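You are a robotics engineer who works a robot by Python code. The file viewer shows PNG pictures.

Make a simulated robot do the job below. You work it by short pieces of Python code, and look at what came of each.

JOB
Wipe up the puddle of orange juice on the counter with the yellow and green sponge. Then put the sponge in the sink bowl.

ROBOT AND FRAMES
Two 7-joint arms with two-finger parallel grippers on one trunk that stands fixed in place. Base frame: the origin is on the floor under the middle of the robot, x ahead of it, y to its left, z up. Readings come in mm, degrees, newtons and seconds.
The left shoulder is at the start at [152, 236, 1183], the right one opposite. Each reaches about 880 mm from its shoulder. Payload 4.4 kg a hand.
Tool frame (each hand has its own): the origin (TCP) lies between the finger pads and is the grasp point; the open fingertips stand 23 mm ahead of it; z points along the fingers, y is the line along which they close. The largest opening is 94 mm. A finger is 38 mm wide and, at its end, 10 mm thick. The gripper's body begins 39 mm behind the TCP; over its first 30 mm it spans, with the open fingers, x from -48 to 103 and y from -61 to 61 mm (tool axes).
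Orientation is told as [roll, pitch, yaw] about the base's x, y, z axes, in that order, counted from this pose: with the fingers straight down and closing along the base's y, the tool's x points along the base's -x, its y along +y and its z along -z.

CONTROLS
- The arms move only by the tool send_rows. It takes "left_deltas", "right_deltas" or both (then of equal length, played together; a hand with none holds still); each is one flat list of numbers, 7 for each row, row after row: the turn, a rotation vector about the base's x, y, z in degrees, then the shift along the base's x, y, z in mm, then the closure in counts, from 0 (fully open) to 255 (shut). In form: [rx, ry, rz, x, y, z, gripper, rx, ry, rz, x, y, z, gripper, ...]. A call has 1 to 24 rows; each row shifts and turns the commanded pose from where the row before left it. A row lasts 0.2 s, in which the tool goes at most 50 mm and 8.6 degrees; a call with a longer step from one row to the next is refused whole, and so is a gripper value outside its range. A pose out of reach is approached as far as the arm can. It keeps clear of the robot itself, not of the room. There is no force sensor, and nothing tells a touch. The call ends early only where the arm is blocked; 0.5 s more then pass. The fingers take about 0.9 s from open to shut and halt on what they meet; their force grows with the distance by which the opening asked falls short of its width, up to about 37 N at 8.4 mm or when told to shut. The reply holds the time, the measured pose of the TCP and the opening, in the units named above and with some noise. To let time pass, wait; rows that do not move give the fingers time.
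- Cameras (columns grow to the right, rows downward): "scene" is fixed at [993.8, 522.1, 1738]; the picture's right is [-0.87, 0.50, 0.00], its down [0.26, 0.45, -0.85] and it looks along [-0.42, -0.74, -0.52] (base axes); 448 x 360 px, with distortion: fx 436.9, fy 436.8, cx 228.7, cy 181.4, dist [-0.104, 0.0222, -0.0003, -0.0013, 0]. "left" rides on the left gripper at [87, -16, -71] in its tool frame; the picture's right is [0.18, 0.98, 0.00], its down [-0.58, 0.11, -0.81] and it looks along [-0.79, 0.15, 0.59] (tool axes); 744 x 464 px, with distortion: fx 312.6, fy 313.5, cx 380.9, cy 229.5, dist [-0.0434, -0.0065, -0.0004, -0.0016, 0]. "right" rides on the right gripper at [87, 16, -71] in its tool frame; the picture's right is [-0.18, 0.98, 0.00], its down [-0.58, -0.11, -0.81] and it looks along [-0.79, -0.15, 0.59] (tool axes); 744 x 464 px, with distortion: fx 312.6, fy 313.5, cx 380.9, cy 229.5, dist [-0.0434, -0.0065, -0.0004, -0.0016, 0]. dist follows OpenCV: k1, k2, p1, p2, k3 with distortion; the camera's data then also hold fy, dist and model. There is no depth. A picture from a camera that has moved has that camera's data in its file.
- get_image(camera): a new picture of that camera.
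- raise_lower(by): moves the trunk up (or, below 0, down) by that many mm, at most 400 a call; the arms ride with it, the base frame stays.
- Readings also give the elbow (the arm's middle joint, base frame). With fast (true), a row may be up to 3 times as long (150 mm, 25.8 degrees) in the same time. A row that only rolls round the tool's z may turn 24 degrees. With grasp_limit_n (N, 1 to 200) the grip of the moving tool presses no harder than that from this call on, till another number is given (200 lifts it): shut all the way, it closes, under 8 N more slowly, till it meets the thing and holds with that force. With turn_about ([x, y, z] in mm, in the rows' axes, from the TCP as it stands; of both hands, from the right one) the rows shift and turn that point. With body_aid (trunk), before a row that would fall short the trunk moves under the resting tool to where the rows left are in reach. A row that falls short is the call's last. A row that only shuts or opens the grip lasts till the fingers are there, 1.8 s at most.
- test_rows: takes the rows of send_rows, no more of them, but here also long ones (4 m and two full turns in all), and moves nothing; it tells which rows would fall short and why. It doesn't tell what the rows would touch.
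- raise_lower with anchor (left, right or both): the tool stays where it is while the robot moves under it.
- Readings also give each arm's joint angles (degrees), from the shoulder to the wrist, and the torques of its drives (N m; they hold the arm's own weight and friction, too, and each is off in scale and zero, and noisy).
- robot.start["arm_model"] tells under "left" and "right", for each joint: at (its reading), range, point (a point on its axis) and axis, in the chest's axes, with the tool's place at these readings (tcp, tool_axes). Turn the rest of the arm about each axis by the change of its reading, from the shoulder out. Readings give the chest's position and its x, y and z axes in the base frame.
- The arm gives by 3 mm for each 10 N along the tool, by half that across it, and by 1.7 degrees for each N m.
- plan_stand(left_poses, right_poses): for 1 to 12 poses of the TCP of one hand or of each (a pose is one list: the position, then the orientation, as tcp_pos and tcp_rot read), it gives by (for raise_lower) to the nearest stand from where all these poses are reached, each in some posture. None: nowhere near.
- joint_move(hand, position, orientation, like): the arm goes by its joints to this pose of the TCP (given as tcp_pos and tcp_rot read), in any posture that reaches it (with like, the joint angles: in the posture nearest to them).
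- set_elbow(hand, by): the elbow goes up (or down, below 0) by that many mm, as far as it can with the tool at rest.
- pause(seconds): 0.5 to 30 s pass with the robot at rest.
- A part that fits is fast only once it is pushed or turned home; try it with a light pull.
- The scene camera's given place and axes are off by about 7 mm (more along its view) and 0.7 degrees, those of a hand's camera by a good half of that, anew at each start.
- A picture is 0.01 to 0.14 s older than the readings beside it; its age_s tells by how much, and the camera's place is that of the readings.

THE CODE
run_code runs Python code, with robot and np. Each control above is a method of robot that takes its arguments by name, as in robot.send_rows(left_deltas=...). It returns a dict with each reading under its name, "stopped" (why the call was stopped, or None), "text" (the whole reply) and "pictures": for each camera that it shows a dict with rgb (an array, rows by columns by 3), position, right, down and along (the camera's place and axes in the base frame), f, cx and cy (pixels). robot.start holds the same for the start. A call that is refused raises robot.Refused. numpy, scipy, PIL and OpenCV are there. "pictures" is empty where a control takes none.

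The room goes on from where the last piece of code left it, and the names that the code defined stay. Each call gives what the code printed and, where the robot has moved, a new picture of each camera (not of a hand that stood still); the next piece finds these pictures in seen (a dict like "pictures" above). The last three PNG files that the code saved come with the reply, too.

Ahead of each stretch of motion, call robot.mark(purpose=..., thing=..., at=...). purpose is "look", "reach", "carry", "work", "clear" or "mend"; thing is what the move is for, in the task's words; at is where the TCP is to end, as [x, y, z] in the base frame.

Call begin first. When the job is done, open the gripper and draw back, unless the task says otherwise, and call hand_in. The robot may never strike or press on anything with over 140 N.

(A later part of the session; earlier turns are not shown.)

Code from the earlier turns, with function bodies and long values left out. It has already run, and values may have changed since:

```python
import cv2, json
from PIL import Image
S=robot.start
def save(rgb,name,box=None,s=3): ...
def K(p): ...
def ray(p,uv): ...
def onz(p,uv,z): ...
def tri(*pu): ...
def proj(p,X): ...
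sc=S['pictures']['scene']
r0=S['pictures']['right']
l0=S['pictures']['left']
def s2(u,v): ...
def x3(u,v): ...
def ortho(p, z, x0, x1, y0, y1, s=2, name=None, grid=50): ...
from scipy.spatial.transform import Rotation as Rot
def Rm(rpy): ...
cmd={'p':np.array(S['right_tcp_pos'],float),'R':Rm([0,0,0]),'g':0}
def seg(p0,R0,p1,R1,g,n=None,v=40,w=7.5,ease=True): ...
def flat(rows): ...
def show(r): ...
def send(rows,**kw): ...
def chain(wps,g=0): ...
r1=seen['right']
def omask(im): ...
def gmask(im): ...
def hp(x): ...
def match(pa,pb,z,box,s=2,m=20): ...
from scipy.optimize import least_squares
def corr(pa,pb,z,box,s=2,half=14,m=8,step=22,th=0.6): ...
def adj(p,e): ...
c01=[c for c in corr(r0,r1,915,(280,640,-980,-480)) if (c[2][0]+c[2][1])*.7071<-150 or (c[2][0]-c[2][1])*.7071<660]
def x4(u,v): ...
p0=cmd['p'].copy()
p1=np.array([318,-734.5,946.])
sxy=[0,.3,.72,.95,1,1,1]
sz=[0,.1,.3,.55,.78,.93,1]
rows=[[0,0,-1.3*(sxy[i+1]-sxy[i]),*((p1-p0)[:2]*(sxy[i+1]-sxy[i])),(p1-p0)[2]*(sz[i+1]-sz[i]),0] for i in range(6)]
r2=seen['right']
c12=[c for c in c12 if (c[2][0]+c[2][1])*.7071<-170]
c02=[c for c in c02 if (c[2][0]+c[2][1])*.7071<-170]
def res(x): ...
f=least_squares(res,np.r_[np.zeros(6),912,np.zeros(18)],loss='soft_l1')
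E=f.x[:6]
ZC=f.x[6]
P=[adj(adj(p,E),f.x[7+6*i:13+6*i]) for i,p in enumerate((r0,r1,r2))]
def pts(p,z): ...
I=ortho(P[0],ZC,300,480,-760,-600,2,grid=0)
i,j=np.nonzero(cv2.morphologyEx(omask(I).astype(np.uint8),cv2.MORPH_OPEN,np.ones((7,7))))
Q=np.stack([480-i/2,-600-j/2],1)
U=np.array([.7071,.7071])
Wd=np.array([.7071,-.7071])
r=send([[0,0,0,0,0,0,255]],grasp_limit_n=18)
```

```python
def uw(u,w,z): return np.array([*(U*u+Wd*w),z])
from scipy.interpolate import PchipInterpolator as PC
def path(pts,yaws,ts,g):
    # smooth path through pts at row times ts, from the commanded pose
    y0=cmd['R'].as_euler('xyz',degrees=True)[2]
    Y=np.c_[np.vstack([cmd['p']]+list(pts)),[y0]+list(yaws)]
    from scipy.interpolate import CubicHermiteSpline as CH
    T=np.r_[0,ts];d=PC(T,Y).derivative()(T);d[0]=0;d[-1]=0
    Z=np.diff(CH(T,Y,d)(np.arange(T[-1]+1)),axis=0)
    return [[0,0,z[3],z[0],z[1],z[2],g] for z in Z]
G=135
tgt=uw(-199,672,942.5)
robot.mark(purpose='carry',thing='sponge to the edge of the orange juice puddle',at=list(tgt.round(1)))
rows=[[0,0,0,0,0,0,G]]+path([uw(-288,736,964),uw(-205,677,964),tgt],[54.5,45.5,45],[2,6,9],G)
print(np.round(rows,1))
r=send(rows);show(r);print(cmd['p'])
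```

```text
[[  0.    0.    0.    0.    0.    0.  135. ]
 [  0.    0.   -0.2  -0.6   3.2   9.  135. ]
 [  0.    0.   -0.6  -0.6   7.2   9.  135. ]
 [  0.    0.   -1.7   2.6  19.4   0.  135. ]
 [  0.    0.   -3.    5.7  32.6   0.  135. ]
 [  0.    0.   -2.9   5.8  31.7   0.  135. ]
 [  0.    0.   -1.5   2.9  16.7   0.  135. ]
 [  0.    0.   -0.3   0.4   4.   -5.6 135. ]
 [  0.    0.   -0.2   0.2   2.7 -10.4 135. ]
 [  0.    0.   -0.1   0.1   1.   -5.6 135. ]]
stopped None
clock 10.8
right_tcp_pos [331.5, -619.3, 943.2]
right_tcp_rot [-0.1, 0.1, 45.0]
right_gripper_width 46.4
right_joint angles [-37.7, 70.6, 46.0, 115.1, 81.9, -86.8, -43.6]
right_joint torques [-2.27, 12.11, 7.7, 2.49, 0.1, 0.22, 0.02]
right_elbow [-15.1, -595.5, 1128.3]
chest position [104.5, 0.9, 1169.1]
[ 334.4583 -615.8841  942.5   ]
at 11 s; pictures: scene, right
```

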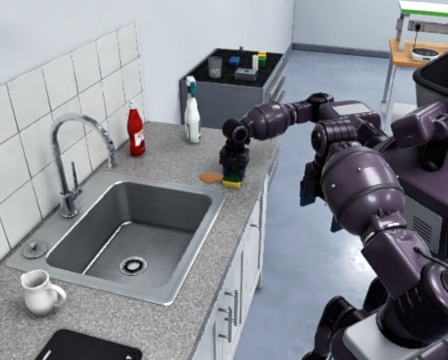

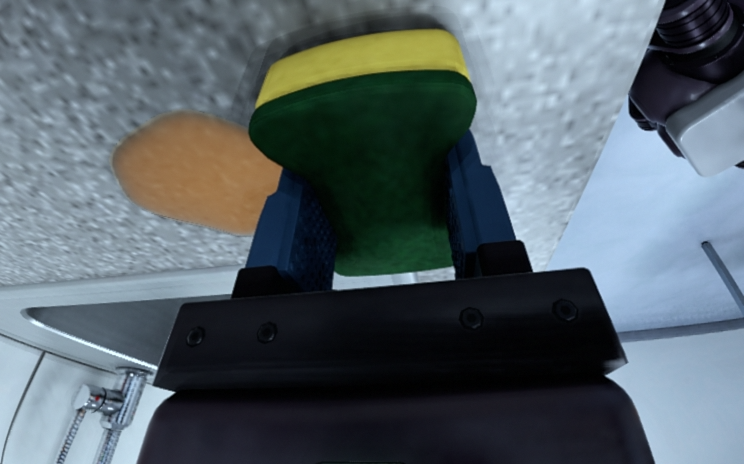

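```python
def puddle(p,name=None,box=(250,560,-850,-540)):
    q=adj(p,E);I=ortho(q,ZC,*box,3,grid=0)
    h=cv2.cvtColor(I,cv2.COLOR_RGB2HSV).astype(int);m=(h[...,0]>5)&(h[...,0]<19)&(h[...,1]>50)&(h[...,2]>60)
    i,j=np.nonzero(cv2.morphologyEx(m.astype(np.uint8),cv2.MORPH_OPEN,np.ones((5,5))))
    if name: ortho(q,ZC,*box,3,name)
    if len(i)==0: return None
    Q=np.stack([box[1]-i/3,box[3]-j/3],1)
    return len(i)/9,np.round([(Q@U).min(),(Q@U).max(),(Q@Wd).min(),(Q@Wd).max()])
print(puddle(seen['right']))
tgt=uw(-196,850,942.5)
robot.mark(purpose='work',thing='wipe the puddle of orange juice with the sponge',at=list(tgt.round(1)))
rows=path([uw(-196,692,942.5),uw(-196,830,942.5),tgt],[45,45,45],[3,17,20],G)
r=send(rows);show(r);print(puddle(seen['right'],'a.png'))
save(seen['scene']['rgb'],'b.png',(160,110,290,220),8)
```

```text
(4303.555555555556, array([-239., -163.,  717.,  802.]))
stopped None
clock 15.1
right_tcp_pos [460.1, -740.7, 944.8]
right_tcp_rot [0.1, 0.0, 45.0]
right_gripper_width 46.0
right_joint angles [-7.9, 89.7, 15.1, 77.3, 92.7, -80.9, -60.2]
right_joint torques [5.02, 22.14, 8.96, -0.05, -0.46, 0.53, 0.01]
right_elbow [139.4, -622.0, 1158.5]
chest position [106.8, 0.1, 1165.7]
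(4303.555555555556, array([-239., -163.,  717.,  802.]))
at 15 s; pictures: scene, right, a.png, b.png
```

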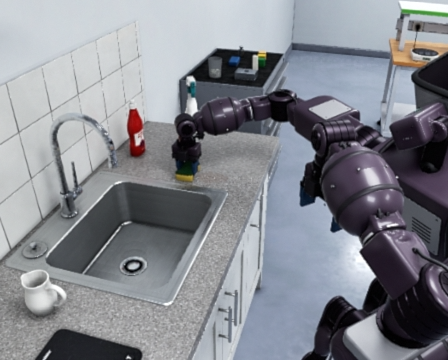

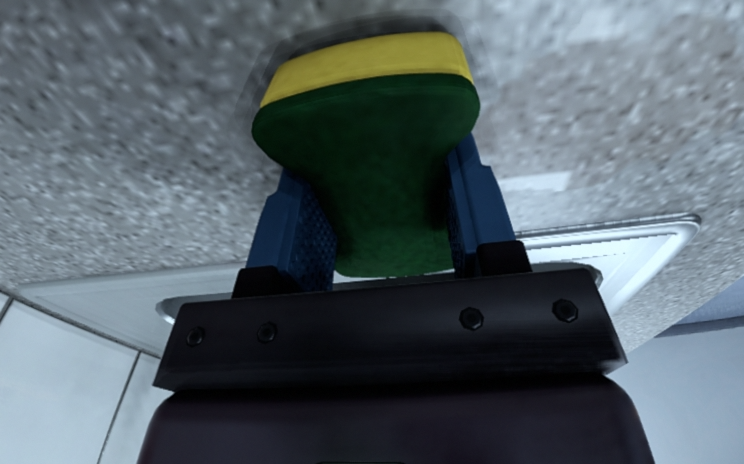

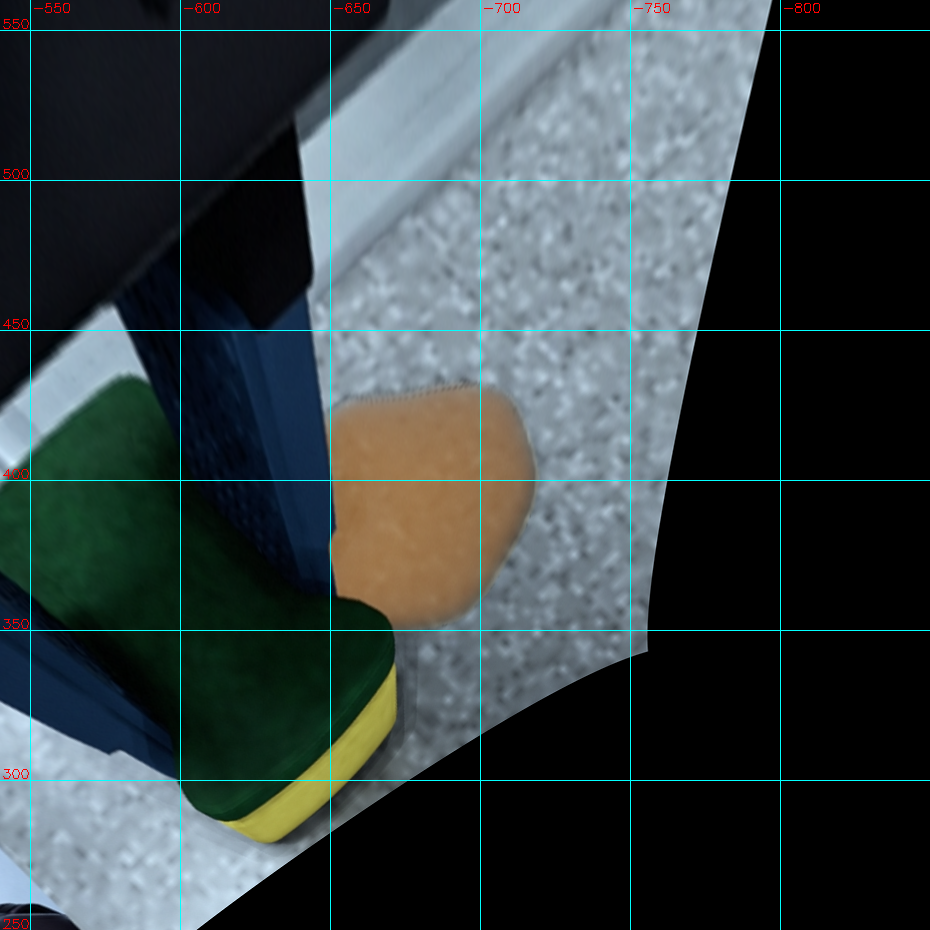

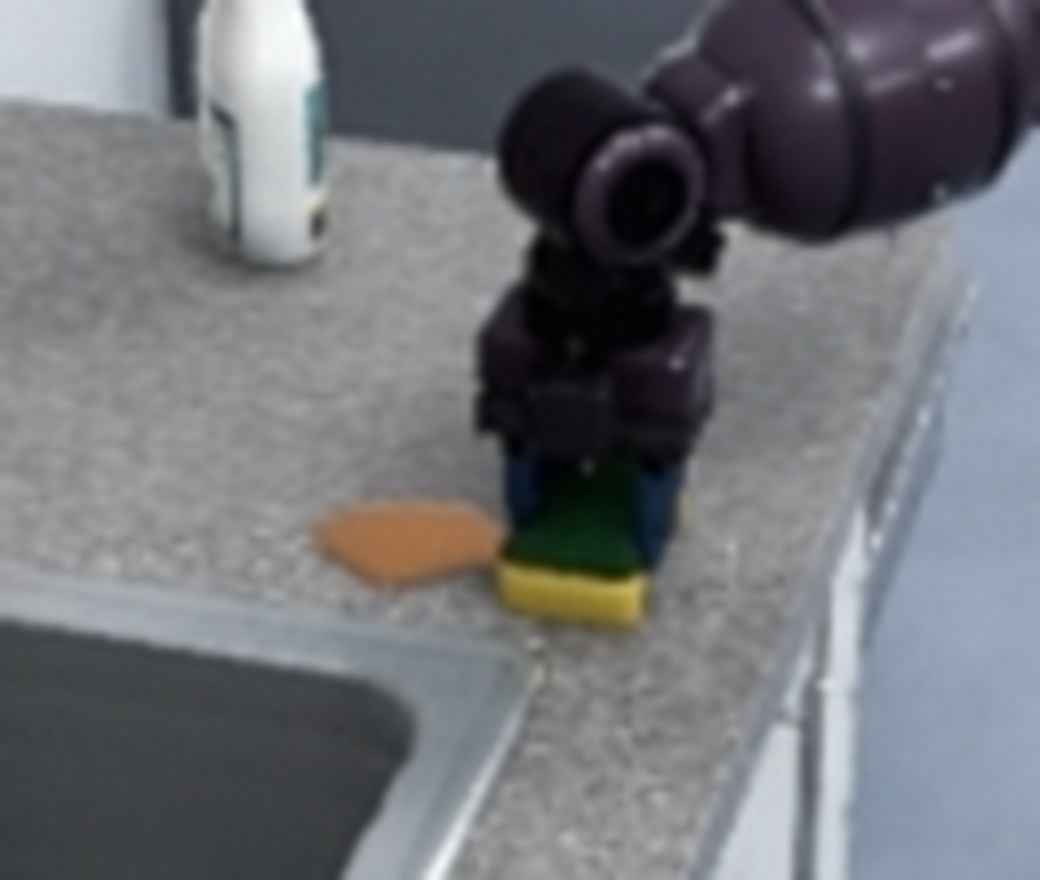

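```python
r4=seen['right']
print(puddle(r4))
ortho(adj(r4,E),ZC,250,560,-850,-540,3,'a.png',grid=0)
save(seen['scene']['rgb'],'b.png',(160,110,290,220),8)
save(r4['rgb'],'c.png',(444,60,744,300),3)
```

```text
None
at 15 s; pictures: a.png, b.png, c.png
```

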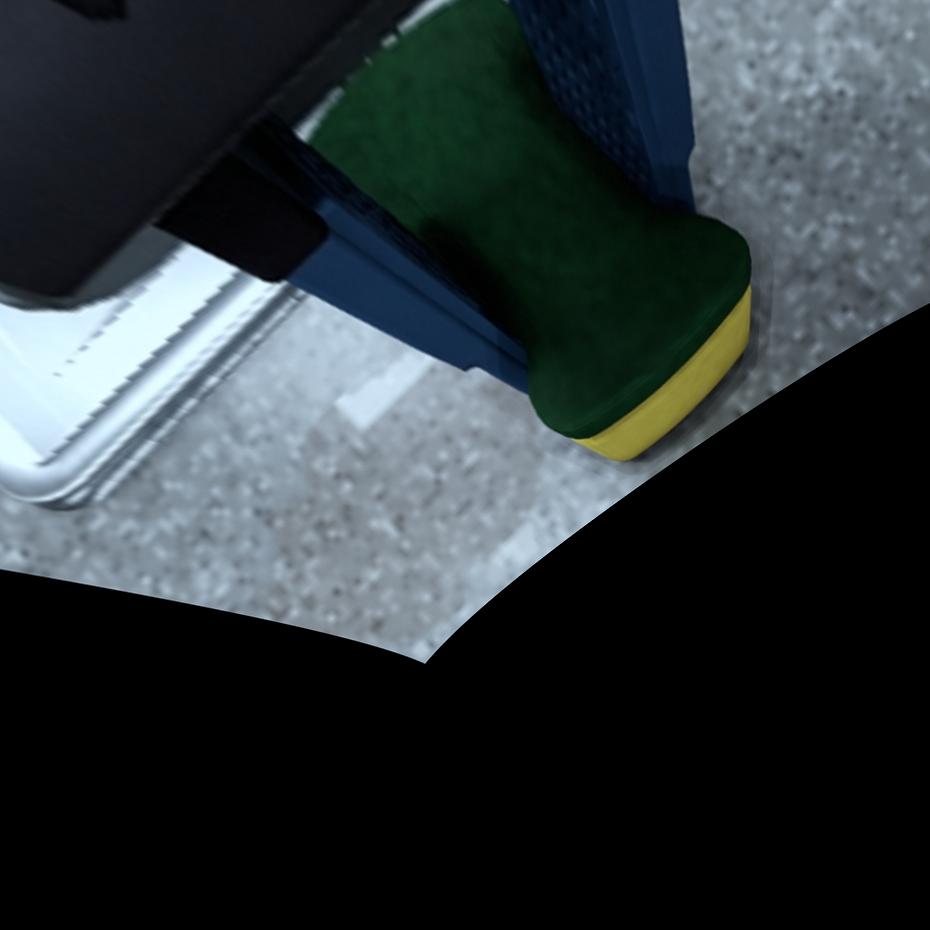

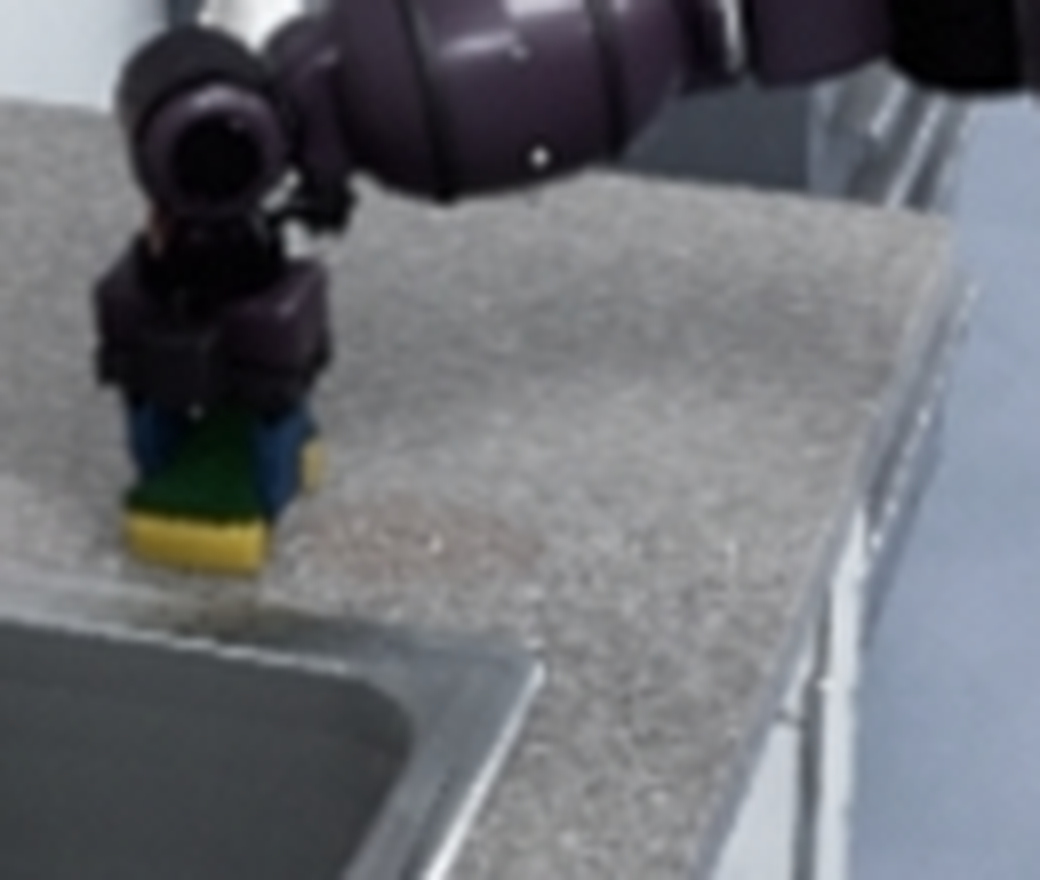

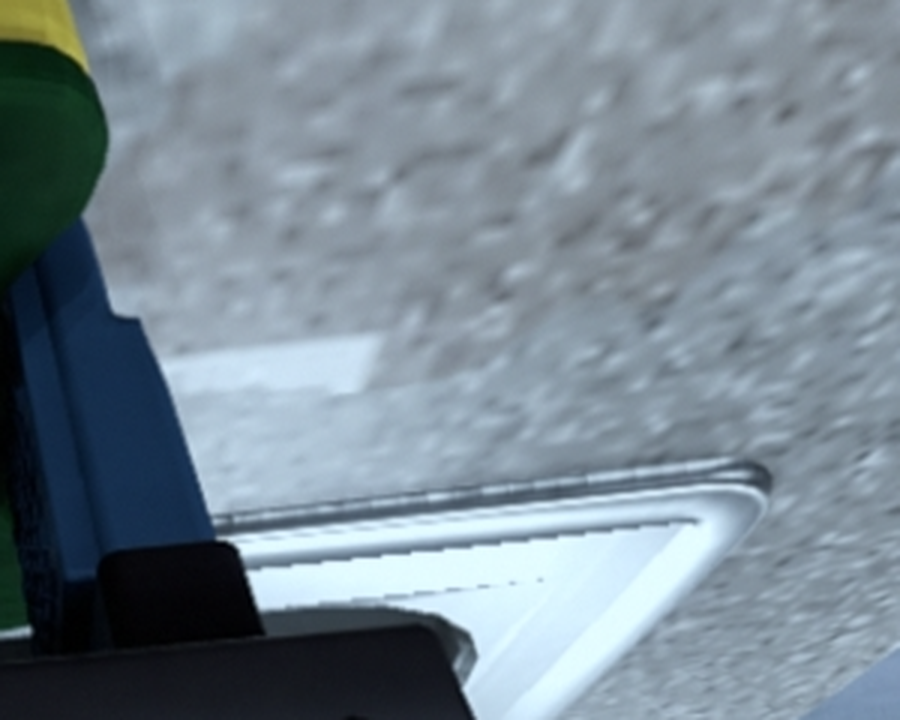

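```python
def uwview(p,z=None,u0=-320,u1=-100,w0=600,w1=940,s=3):
    z=ZC if z is None else z
    R=np.array([[U[0],U[1],0],[-Wd[0],-Wd[1],0],[0,0,1]])
    q=dict(p)
    for k in ('position','right','down','along'): q[k]=R@np.array(p[k])
    return ortho(q,z,u0,u1,-w1,-w0,s,grid=0)   # up=+u, right=+w
def tint(I,sg=8,gain=900):
    F=cv2.GaussianBlur(I.astype(np.float32),(0,0),sg)+1;t=np.log(F[...,0]/F[...,2])
    h=cv2.cvtColor(I,cv2.COLOR_RGB2HSV);ok=(h[...,1]<70)&(h[...,2]>70)
    t=t-np.median(t[ok]);return cv2.applyColorMap(np.clip(100+t*gain,0,255).astype(np.uint8),cv2.COLORMAP_TURBO)[...,::-1]
I0=uwview(adj(r4,E));T0=tint(I0)
tgt=uw(-196,662,941.5)
robot.mark(purpose='work',thing='wipe up the film of orange juice with the sponge',at=list(tgt.round(1)))
rows=path([uw(-195,830,941.5),uw(-195,682,941.5),tgt],[45,45,45],[3,18,21],G)
r=send(rows);show(r)
r5=robot.get_image(camera='right')['pictures']['right'];sc5=robot.get_image(camera='scene')['pictures']['scene']
I=uwview(adj(r5,E));Image.fromarray(np.vstack([T0,tint(I)])).save('a.png')
save(sc5['rgb'],'b.png',(160,110,290,220),8)
```

```text
stopped None
clock 19.6
right_tcp_pos [330.2, -609.1, 942.9]
right_tcp_rot [-0.5, -0.1, 45.0]
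right_gripper_width 46.0
right_joint angles [-39.0, 70.4, 46.3, 117.3, 81.8, -85.8, -42.0]
right_joint torques [-3.73, 10.79, 7.66, 2.77, 0.31, -0.45, 0.01]
right_elbow [-19.6, -594.1, 1133.4]
chest position [103.8, -0.3, 1168.3]
at 20 s; pictures: scene, right, a.png, b.png
```

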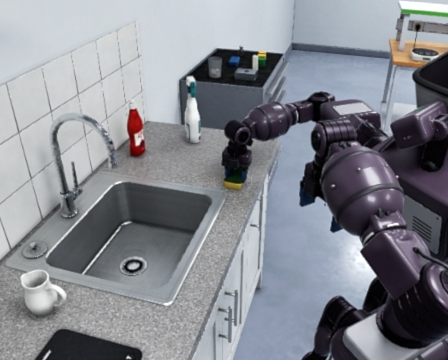

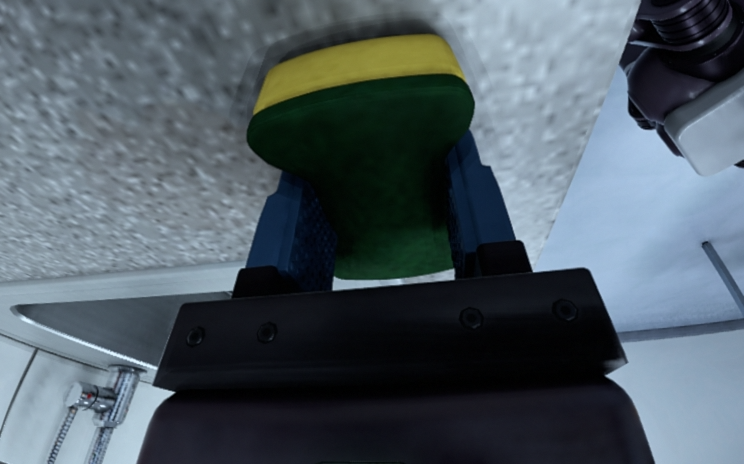

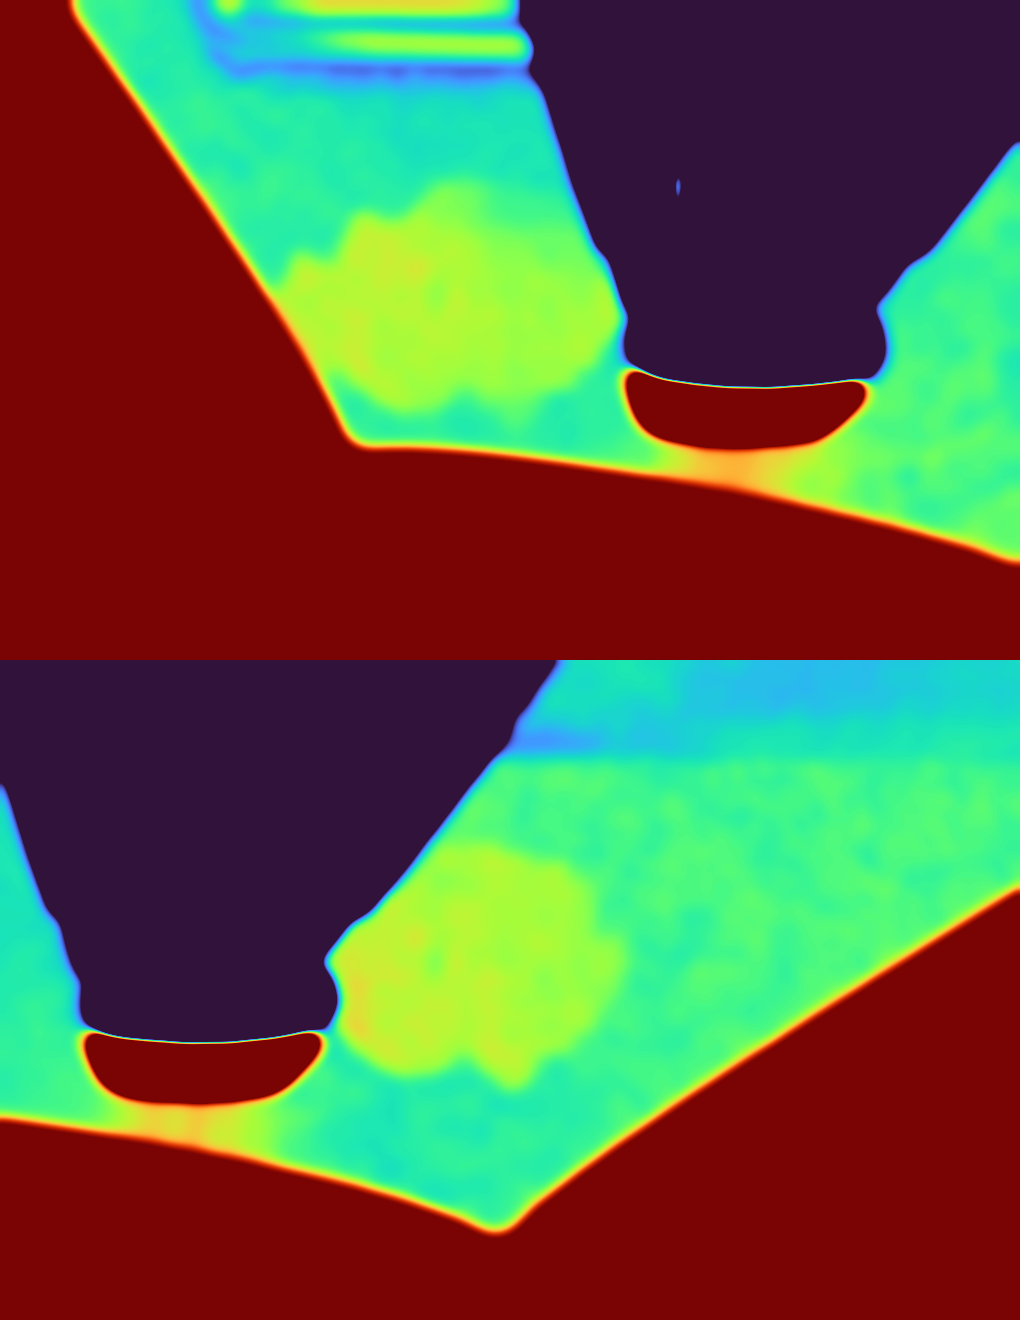

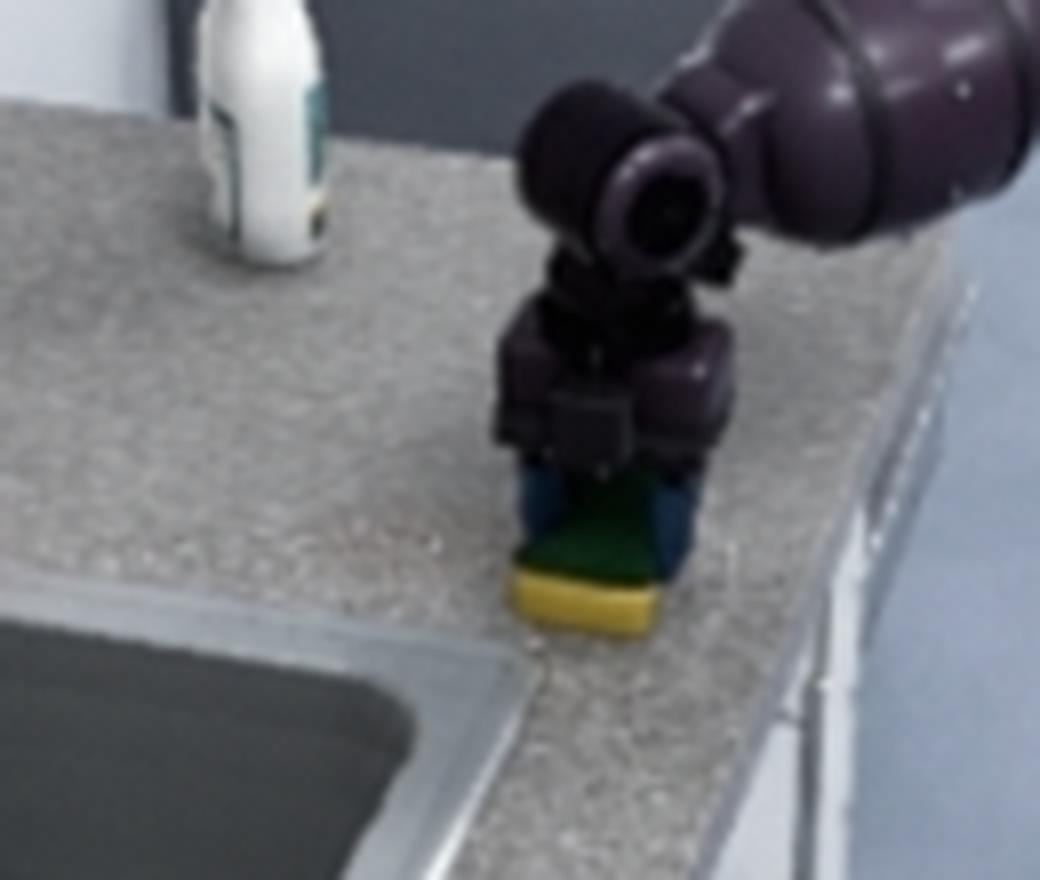

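```python
def contrast(p):
    I=uwview(adj(p,E),s=1).astype(float)
    def reg(u0,u1,w0,w1): 
        m=I[int(-100-u1):int(-100-u0),int(w0-600):int(w1-600)].reshape(-1,3).mean(0);return m
    a=reg(-220,-185,740,785);b=reg(-152,-140,750,780)
    f=lambda m: round(float(np.log(m[0]/m[2])),4)
    return a.round(1),f(a),f(b),f(reg(-254,-246,745,765))
print(contrast(r4));print(contrast(r5))
pm=omask(sc['rgb']);pm[:165]=0;pm[190:]=0;pm[:,:190]=0;pm[:,230:]=0
pin=cv2.erode(pm.astype(np.uint8),np.ones((3,3)))>0
ring=(cv2.dilate(pm.astype(np.uint8),np.ones((13,5)))>0)&~(cv2.dilate(pm.astype(np.uint8),np.ones((7,7)))>0);ring[:,218:]=0;ring[:,202:][183:]=0
def scon(p):
    I=p['rgb'].astype(float);a=I[pin].mean(0);b=I[ring].mean(0);return a.round(1),b.round(1),round(np.log(a[0]/a[2])-np.log(b[0]/b[2]),4)
print(scon(sc5),scon(seen['scene']))
print(r.keys(), r['pictures'].keys())
import glob;print(sorted(glob.glob('*')))
save(r5['rgb'],'c.png',(0,40,330,300),3)
```

```text
code16:7: RuntimeWarning: invalid value encountered in scalar divide
  f=lambda m: round(float(np.log(m[0]/m[2])),4)
(array([138.8, 150.7, 161.3]), -0.1502, -0.1979, nan)
(array([117.1, 127.7, 135.9]), -0.1487, -0.2069, -0.1915)
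(array([124.9, 122.1, 121.8]), array([133.8, 134.2, 135.9]), np.float64(0.0413)) (array([124.8, 122.2, 121.7]), array([133.8, 133.9, 135.8]), np.float64(0.0397))
dict_keys(['stopped', 'text', 'clock', 'left_tcp_pos', 'left_tcp_rot', 'left_gripper_width', 'left_joint angles', 'left_joint torques', 'left_elbow', 'right_tcp_pos', 'right_tcp_rot', 'right_gripper_width', 'right_joint angles', 'right_joint torques', 'right_elbow', "right joints allow a turn about the tool's z of", 'trunk travel left (down, up)', 'chest position', 'chest axes', 'pictures']) dict_keys([])
['a.png', 'b.png', 'c.png', 'now.json', 'pics', 'printed.txt', 'r.png', 's.png', 's2.png']
at 20 s; pictures: c.png
```

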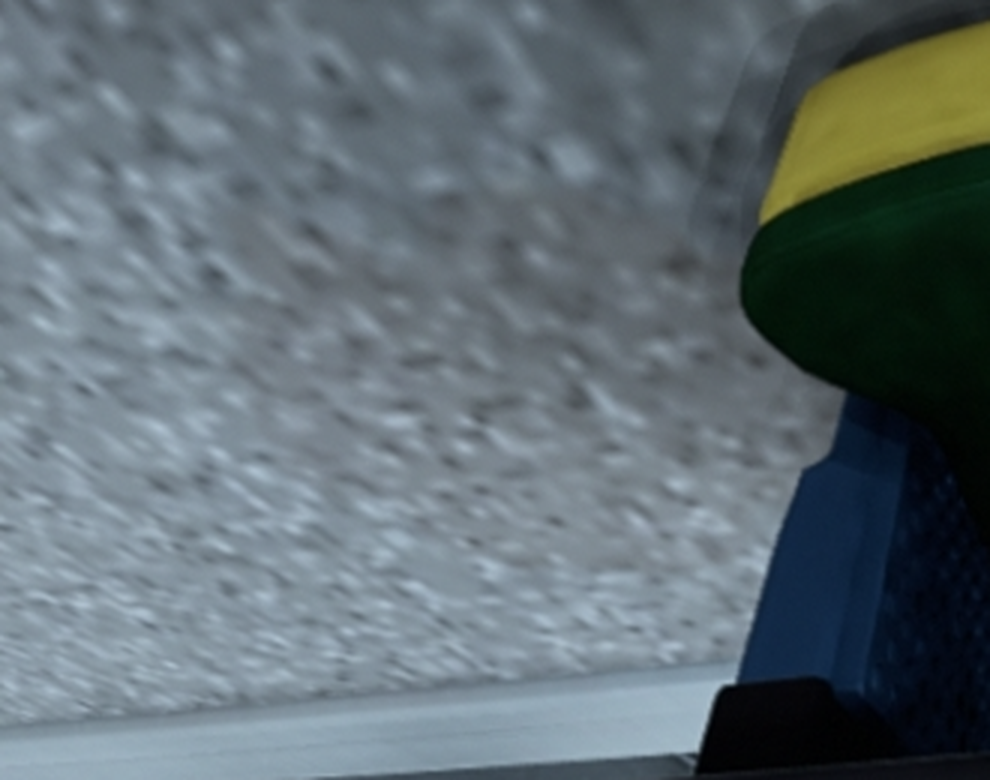

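```python
r=robot.pause(seconds=8)
r6=robot.get_image(camera='right')['pictures']['right'];sc6=robot.get_image(camera='scene')['pictures']['scene']
print(contrast(r6),scon(sc6));show(r)
Image.fromarray(np.vstack([tint(uwview(adj(r5,E)),5,1500),tint(uwview(adj(r6,E)),5,1500)])).save('a.png')
```

```text
(array([114.2, 126.5, 135.7]), -0.1729, -0.2054, -0.1928) (array([125.9, 125.1, 125.9]), array([133.5, 134.3, 135.6]), np.float64(0.0161))
stopped None
clock 27.6
right_tcp_pos [330.1, -609.0, 943.0]
right_tcp_rot [-0.5, -0.1, 45.0]
right_gripper_width 46.0
right_joint angles [-39.0, 70.4, 46.3, 117.3, 81.8, -85.8, -42.0]
right_joint torques [-3.41, 11.01, 7.19, 2.66, 0.27, -0.39, 0.02]
right_elbow [-19.6, -594.1, 1133.4]
chest position [103.8, -0.3, 1168.3]
at 28 s; pictures: scene, a.png
```

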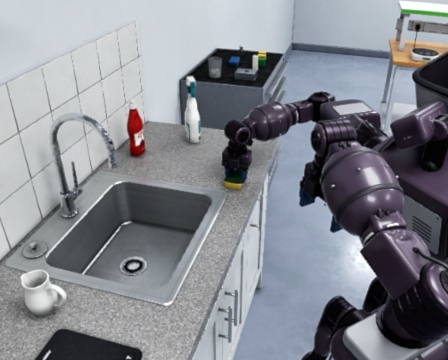

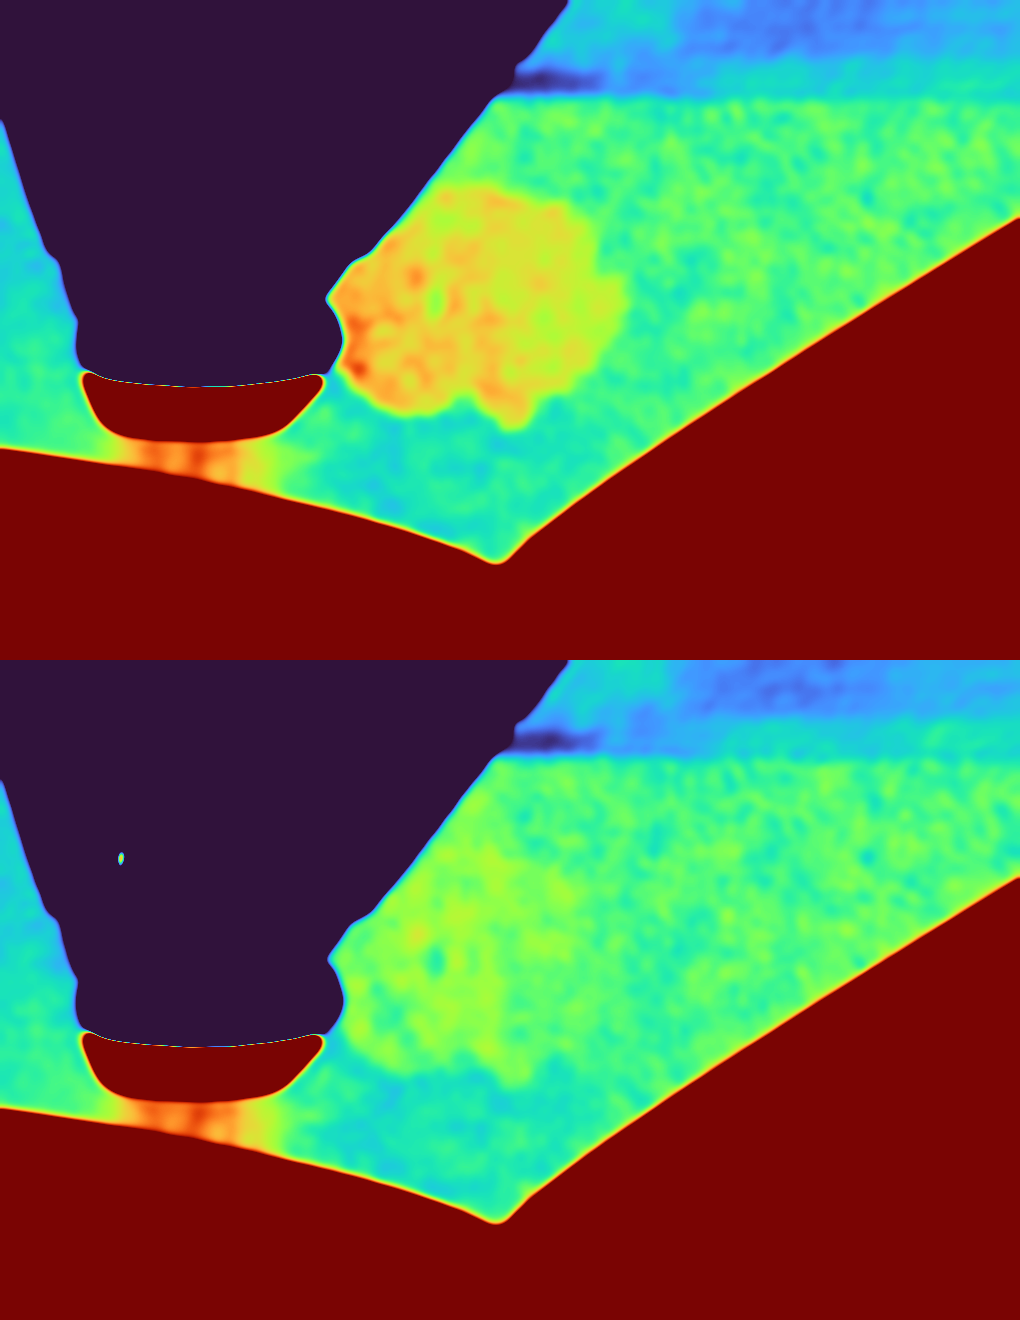

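```python
def UW(X): X=np.array(X);return np.round([X[:2]@U,X[:2]@Wd,X[2]])
R0,R1=P[0],P[1];R5=adj(r5,E)
print('drain',UW(tri((R0,(366.5,173.5)),(l0,(76,88)))[0]), UW(tri((R0,(366.5,173.5)),(sc,x3(400,798)))[0]))
fb=tri((R0,(318,277)),(R1,(140,313)),(R5,(125,370)));print('faucet base',UW(fb[0]),fb[1])
for nm,uv in dict(c=(283,41),b1=(300,97),b2=(270,135),b3=(340,101),b4=(440,165),b5=(490,195)).items(): print(nm,UW(onz(R0,uv,914)))
for uv in [(83,243),(120,235),(370,238),(390,255)]: print('r1',UW(onz(R1,uv,914)))
# re-fit scene camera on known points
known=[(np.array([393.1,-678.8,912]),s2(408,538)),(onz(R0,x3(843,118),914),s2(540,665)),(np.array([317.5,-735.5,942]),s2(497,392)),(fb[0],x3(207,640))]
def rs(e):
    q=adj(sc,e);return np.r_[np.concatenate([(proj(q,X)[0]-uv)/.7 for X,uv in known]),e[:3]/.7,e[3:]/np.array([7,7,14])]
g=least_squares(rs,np.zeros(6));print(g.x.round(2),g.fun.round(1));SC=adj(sc,g.x)
print('drain',tri((R0,(366.5,173.5)),(SC,x3(400,798)),(l0,(76,88))),UW(tri((R0,(366.5,173.5)),(SC,x3(400,798)),(l0,(76,88)))[0]))
for uv in [(140,775),(350,545),(637,595),(515,865),(505,912)]: print('bowl',UW(onz(SC,x3(*uv),914)))
B=onz(SC,x3(207,640),916)
arc=[(165,420),(168,380),(195,354),(235,349),(275,365),(310,400),(333,445),(340,497)]
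for az in range(-60,61,15):
    d=-Wd*np.cos(np.radians(az))+U*np.sin(np.radians(az));n=np.array([-d[1],d[0],0]);o=[]
    for uv in arc:
        c,v=ray(SC,x3(*uv));X=c+v*((B-c)@n)/(v@n);o.append((int((X-B)[:2]@d),int(X[2])))
    print(az,o,UW(X))
t=robot.test_rows(right_deltas=flat(chain([(uw(-196,700,1000),(0,0,45)),(uw(40,840,1000),(0,0,45)),(uw(40,840,760),(0,0,45))],G)));print({k:v for k,v in t.items() if k!='pictures'})
save(sc['rgb'],'a.png',(20,100,240,320),5)
```

```text
drain [146. 934. 728.] [128. 909. 764.]
faucet base [ 133. 1123.  915.] [2.2, 0.8, 3.0]
c [-118.  672.  914.]
b1 [-78. 721. 914.]
b2 [-90. 795. 914.]
b3 [-35. 699. 914.]
b4 [135. 707. 914.]
b5 [247. 708. 914.]
r1 [ -76. 1064.  914.]
r1 [ -92. 1007.  914.]
r1 [-87. 731. 914.]
r1 [-52. 707. 914.]
[-0.66 -0.35 -0.38 -0.28  2.61 11.6 ] [-0.4  0.7  0.5 -0.1 -0.6 -0.4  0.4 -0.1 -0.9 -0.5 -0.5 -0.   0.4  0.8]
drain (array([ 748.7, -549.2,  746.1]), [4.9, 4.5, 8.1]) [141. 918. 746.]
bowl [ 336. 1066.  914.]
bowl [ -82. 1068.  914.]
bowl [-76. 712. 914.]
bowl [341. 688. 914.]
bowl [393. 677. 914.]
-60 [(8, 1172), (20, 1211), (51, 1228), (92, 1220), (131, 1191), (163, 1141), (181, 1081), (180, 1018)] [ -22. 1033. 1018.]
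-45 [(8, 1173), (19, 1213), (48, 1233), (85, 1230), (120, 1205), (149, 1161), (165, 1105), (164, 1044)] [  18. 1007. 1045.]
-30 [(8, 1174), (19, 1215), (48, 1238), (85, 1239), (119, 1219), (146, 1178), (161, 1127), (160, 1067)] [  54.  984. 1068.]
-15 [(9, 1175), (20, 1217), (51, 1244), (90, 1249), (126, 1232), (153, 1197), (169, 1149), (168, 1092)] [  90.  961. 1092.]
0 [(10, 1177), (24, 1220), (60, 1251), (105, 1260), (144, 1249), (174, 1218), (191, 1175), (190, 1120)] [ 134.  933. 1121.]
15 [(14, 1179), (32, 1225), (79, 1261), (135, 1278), (183, 1274), (219, 1250), (239, 1212), (238, 1160)] [ 196.  893. 1161.]
30 [(24, 1184), (53, 1235), (127, 1283), (210, 1314), (277, 1321), (325, 1308), (351, 1280), (349, 1234)] [ 309.  821. 1235.]
45 [(93, 1216), (192, 1295), (392, 1394), (558, 1459), (661, 1491), (724, 1500), (754, 1493), (752, 1469)] [ 666.  591. 1469.]
60 [(-48, 1152), (-116, 1165), (-343, 1098), (-775, 922), (-1459, 597), (-2483, 37), (-3491, -626), (-3404, -811)] [-2815.  2826.  -811.]
{'stopped': None, 'text': 'every row is in reach', 'every row is in reach': ''}
at 28 s; pictures: scene, a.png
```

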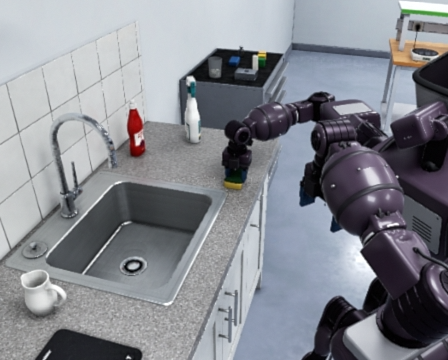

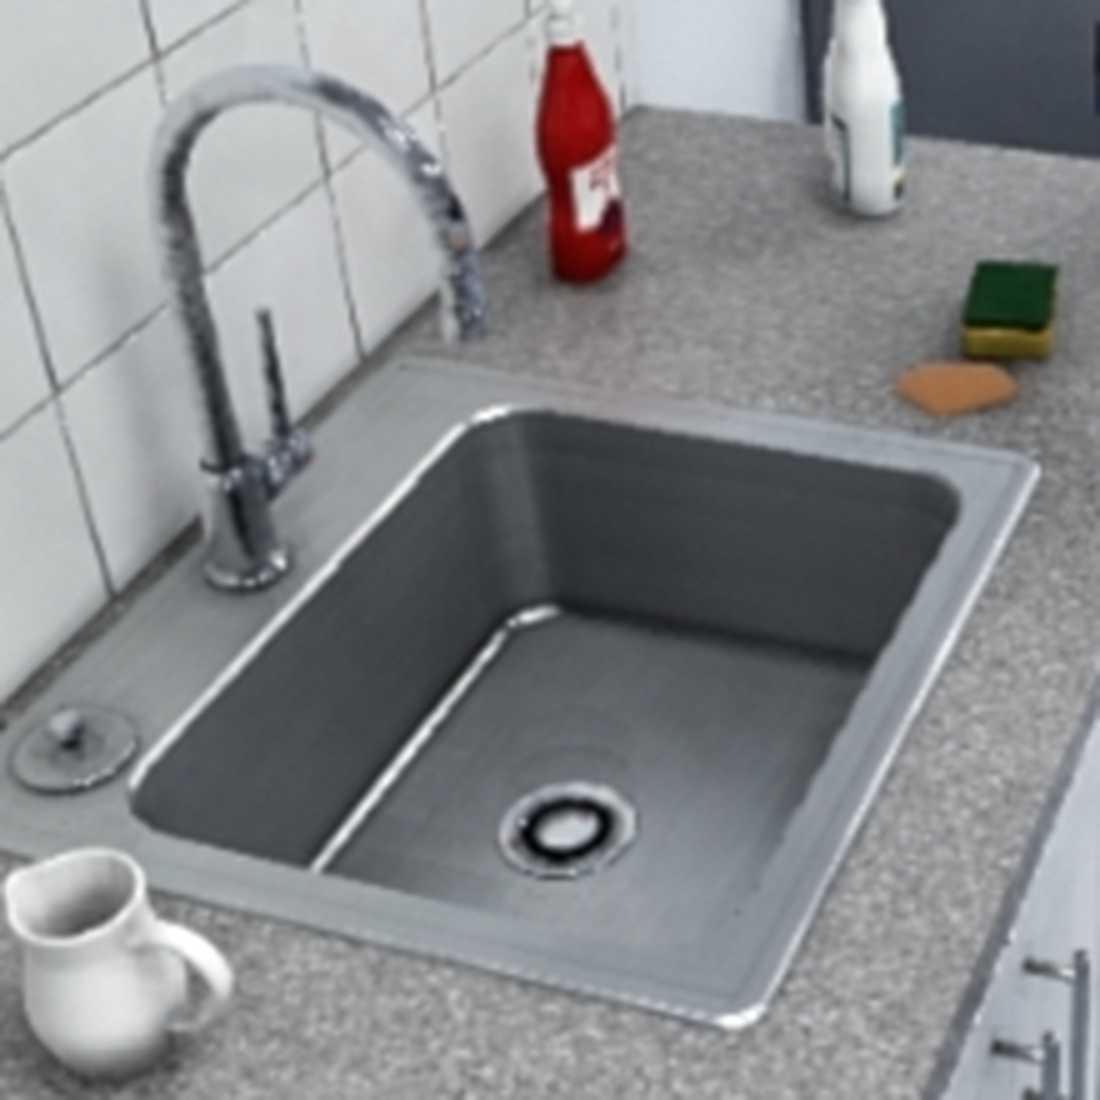

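```python
AM=S['arm_model']['right']
def fk(q,cp,ca):
    R=np.eye(3);t=np.zeros(3);pts=[]
    for i in range(7):
        p=np.array(AM['point'][i]);a=np.array(AM['axis'][i]);pts.append(R@p+t)
        Ri=Rot.from_rotvec(a/np.linalg.norm(a)*np.radians(q[i]-AM['at'][i])).as_matrix()
        t=R@(p-Ri@p)+t;R=R@Ri
    C=np.array(ca).T
    return [C@x+cp for x in pts],C@(R@np.array(AM['tcp'])+t)+cp,C@R@np.array(AM['tool_axes']).T
cp=np.array(r['chest position']);ca=r['chest axes'];q0=np.array(r['right_joint angles'])
pp,tc,Rt=fk(q0,cp,ca);print(np.round(pp),tc,Rt.round(2))
R00=np.diag([-1,1,-1.])
def ik(q,p,Rw):
    q=q.copy()
    def e(q):
        _,tc,Rt=fk(q,cp,ca);return np.r_[p-tc,Rot.from_matrix(Rw.as_matrix()@R00@Rt.T).as_rotvec()*200]
    for _ in range(15):
        e0=e(q);J=np.stack([(e0-e(q+np.eye(7)[i]*.01))/.01 for i in range(7)],1)
        q+=J.T@np.linalg.solve(J@J.T+.05*np.eye(6),e0)
        if np.linalg.norm(e0)<.3:break
    return q,np.linalg.norm(e(q))
def rimclear(pp):
    a,b=pp[5],pp[3];best=[]
    for s in np.linspace(0,1,25):
        u,w,z=UW(a+(b-a)*s);dh=max(0,min(u+88,352-u,w-705,1075-w));best.append(np.hypot(dh,max(0,z-915)))
    return round(min(best))
for (u,w) in [(50,830),(60,870),(40,900),(130,820),(50,940)]:
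    q=q0
    way=[uw(-196,662,943),uw(-190,700,1000),uw(u,800,1000),uw(u,w,783)]
    for A_,B_ in zip(way[:-1],way[1:]):
        for s in np.linspace(0,1,9)[1:]: q,er=ik(q,A_+(B_-A_)*s,Rm([0,0,45]))
    pp,_,_=fk(q,cp,ca);print((u,w),q.round(),round(er,1),'elbow',UW(pp[3]),'wrist',UW(pp[5]),'axis-rim',rimclear(pp))
```

```text
[[ 123. -171. 1163.]
 [ 111. -244. 1171.]
 [  64. -345. 1161.]
 [ -18. -594. 1133.]
 [  94. -620. 1121.]
 [ 328. -608. 1106.]
 [ 328. -609. 1051.]] [ 329.15447297 -609.39326409  943.84166337] [[-0.71 -0.71  0.01]
 [-0.71  0.71 -0.01]
 [-0.   -0.01 -1.  ]]
(50, 830) [-82. 150.  39.  63. 146. -39. -57.] 0.0 elbow [ -64.  620. 1196.] wrist [ 50. 830. 945.] axis-rim 115
(60, 870) [-88. 155.  43.  46. 152. -48. -64.] 0.0 elbow [ -44.  616. 1158.] wrist [ 60. 870. 945.] axis-rim 129
(40, 900) [-96. 159.  46.  30. 157. -55. -72.] 0.0 elbow [ -40.  610. 1118.] wrist [ 40. 900. 945.] axis-rim 125
(130, 820) [-81. 158.  40.  57. 146. -42. -51.] 0.0 elbow [ -14.  612. 1183.] wrist [130. 820. 945.] axis-rim 106
(50, 940) [-111.  173.   47.  -12.  169.  -73.  -81.] 35.1 elbow [ -10.  560. 1005.] wrist [ 41. 900. 952.] axis-rim 67
at 28 s; pictures: none, as the robot has not moved
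```

```python
robot.mark(purpose='carry',thing='sponge into the sink bowl',at=list(uw(70,840,782).round(1)))
rows=path([uw(-185,668,975),uw(-70,735,1000),uw(68,800,975)],[45,45,45],[2,6,12],G)
print(np.round(rows,1)[:,3:6].tolist())
r=send(rows);show(r);print(UW(r['right_tcp_pos']),UW(r['right_elbow']))
```

```text
[[3.7, 1.1, 14.4], [8.4, 2.4, 19.1], [20.2, 5.2, 9.3], [35.0, 8.8, 8.0], [39.6, 10.3, 5.6], [33.9, 9.6, 2.1], [29.9, 9.8, -1.9], [32.0, 11.2, -4.6], [30.7, 11.2, -6.0], [26.1, 9.8, -6.0], [18.1, 6.9, -4.6], [6.8, 2.6, -1.9]]
stopped None
clock 30.5
right_tcp_pos [612.4, -518.2, 972.9]
right_tcp_rot [-0.1, 0.0, 45.0]
right_gripper_width 45.9
right_joint angles [-45.5, 135.8, 28.7, 85.2, 128.9, -53.7, -40.6]
right_joint torques [17.05, 3.7, 6.51, -4.28, -0.26, 0.09, 0.05]
right_elbow [320.6, -511.9, 1322.8]
chest position [103.8, -0.2, 1166.9]
[ 67. 799. 973.] [-135.  589. 1323.]
at 31 s; pictures: scene, right
```

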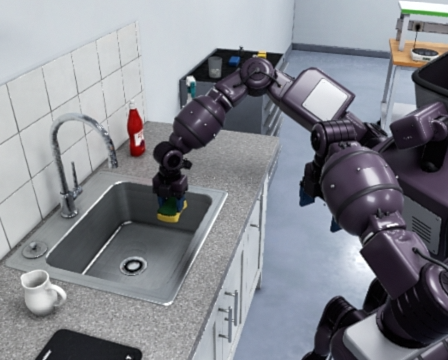

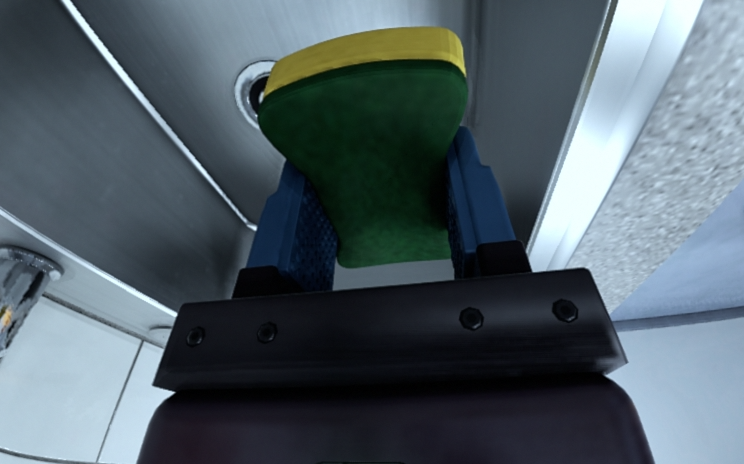

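```python
r7=seen['right'];R7=adj(r7,E);sc7=seen['scene']
print(scon(sc7))
c=sc7['rgb'][140:220,170:290];a=np.array(Image.fromarray(c).resize((960,640),Image.LANCZOS))
Image.fromarray(np.vstack([a,tint(a,10,1200)])).save('a.png')
ims=[]
for z in (730,740,750,760):
    ims.append(np.vstack([uwview(q,z,60,210,845,995,2) for q in (R0,R7,SC)]))
I=np.hstack(ims)
for k in range(0,I.shape[1],50): I[:,k]=(0,255,255)
for k in range(0,I.shape[0],50): I[k]=(0,255,255)
Image.fromarray(I).save('b.png')
```

```text
(array([131.5, 131. , 132.3]), array([129.7, 130.4, 132.4]), np.float64(0.0147))
at 31 s; pictures: a.png, b.png
```

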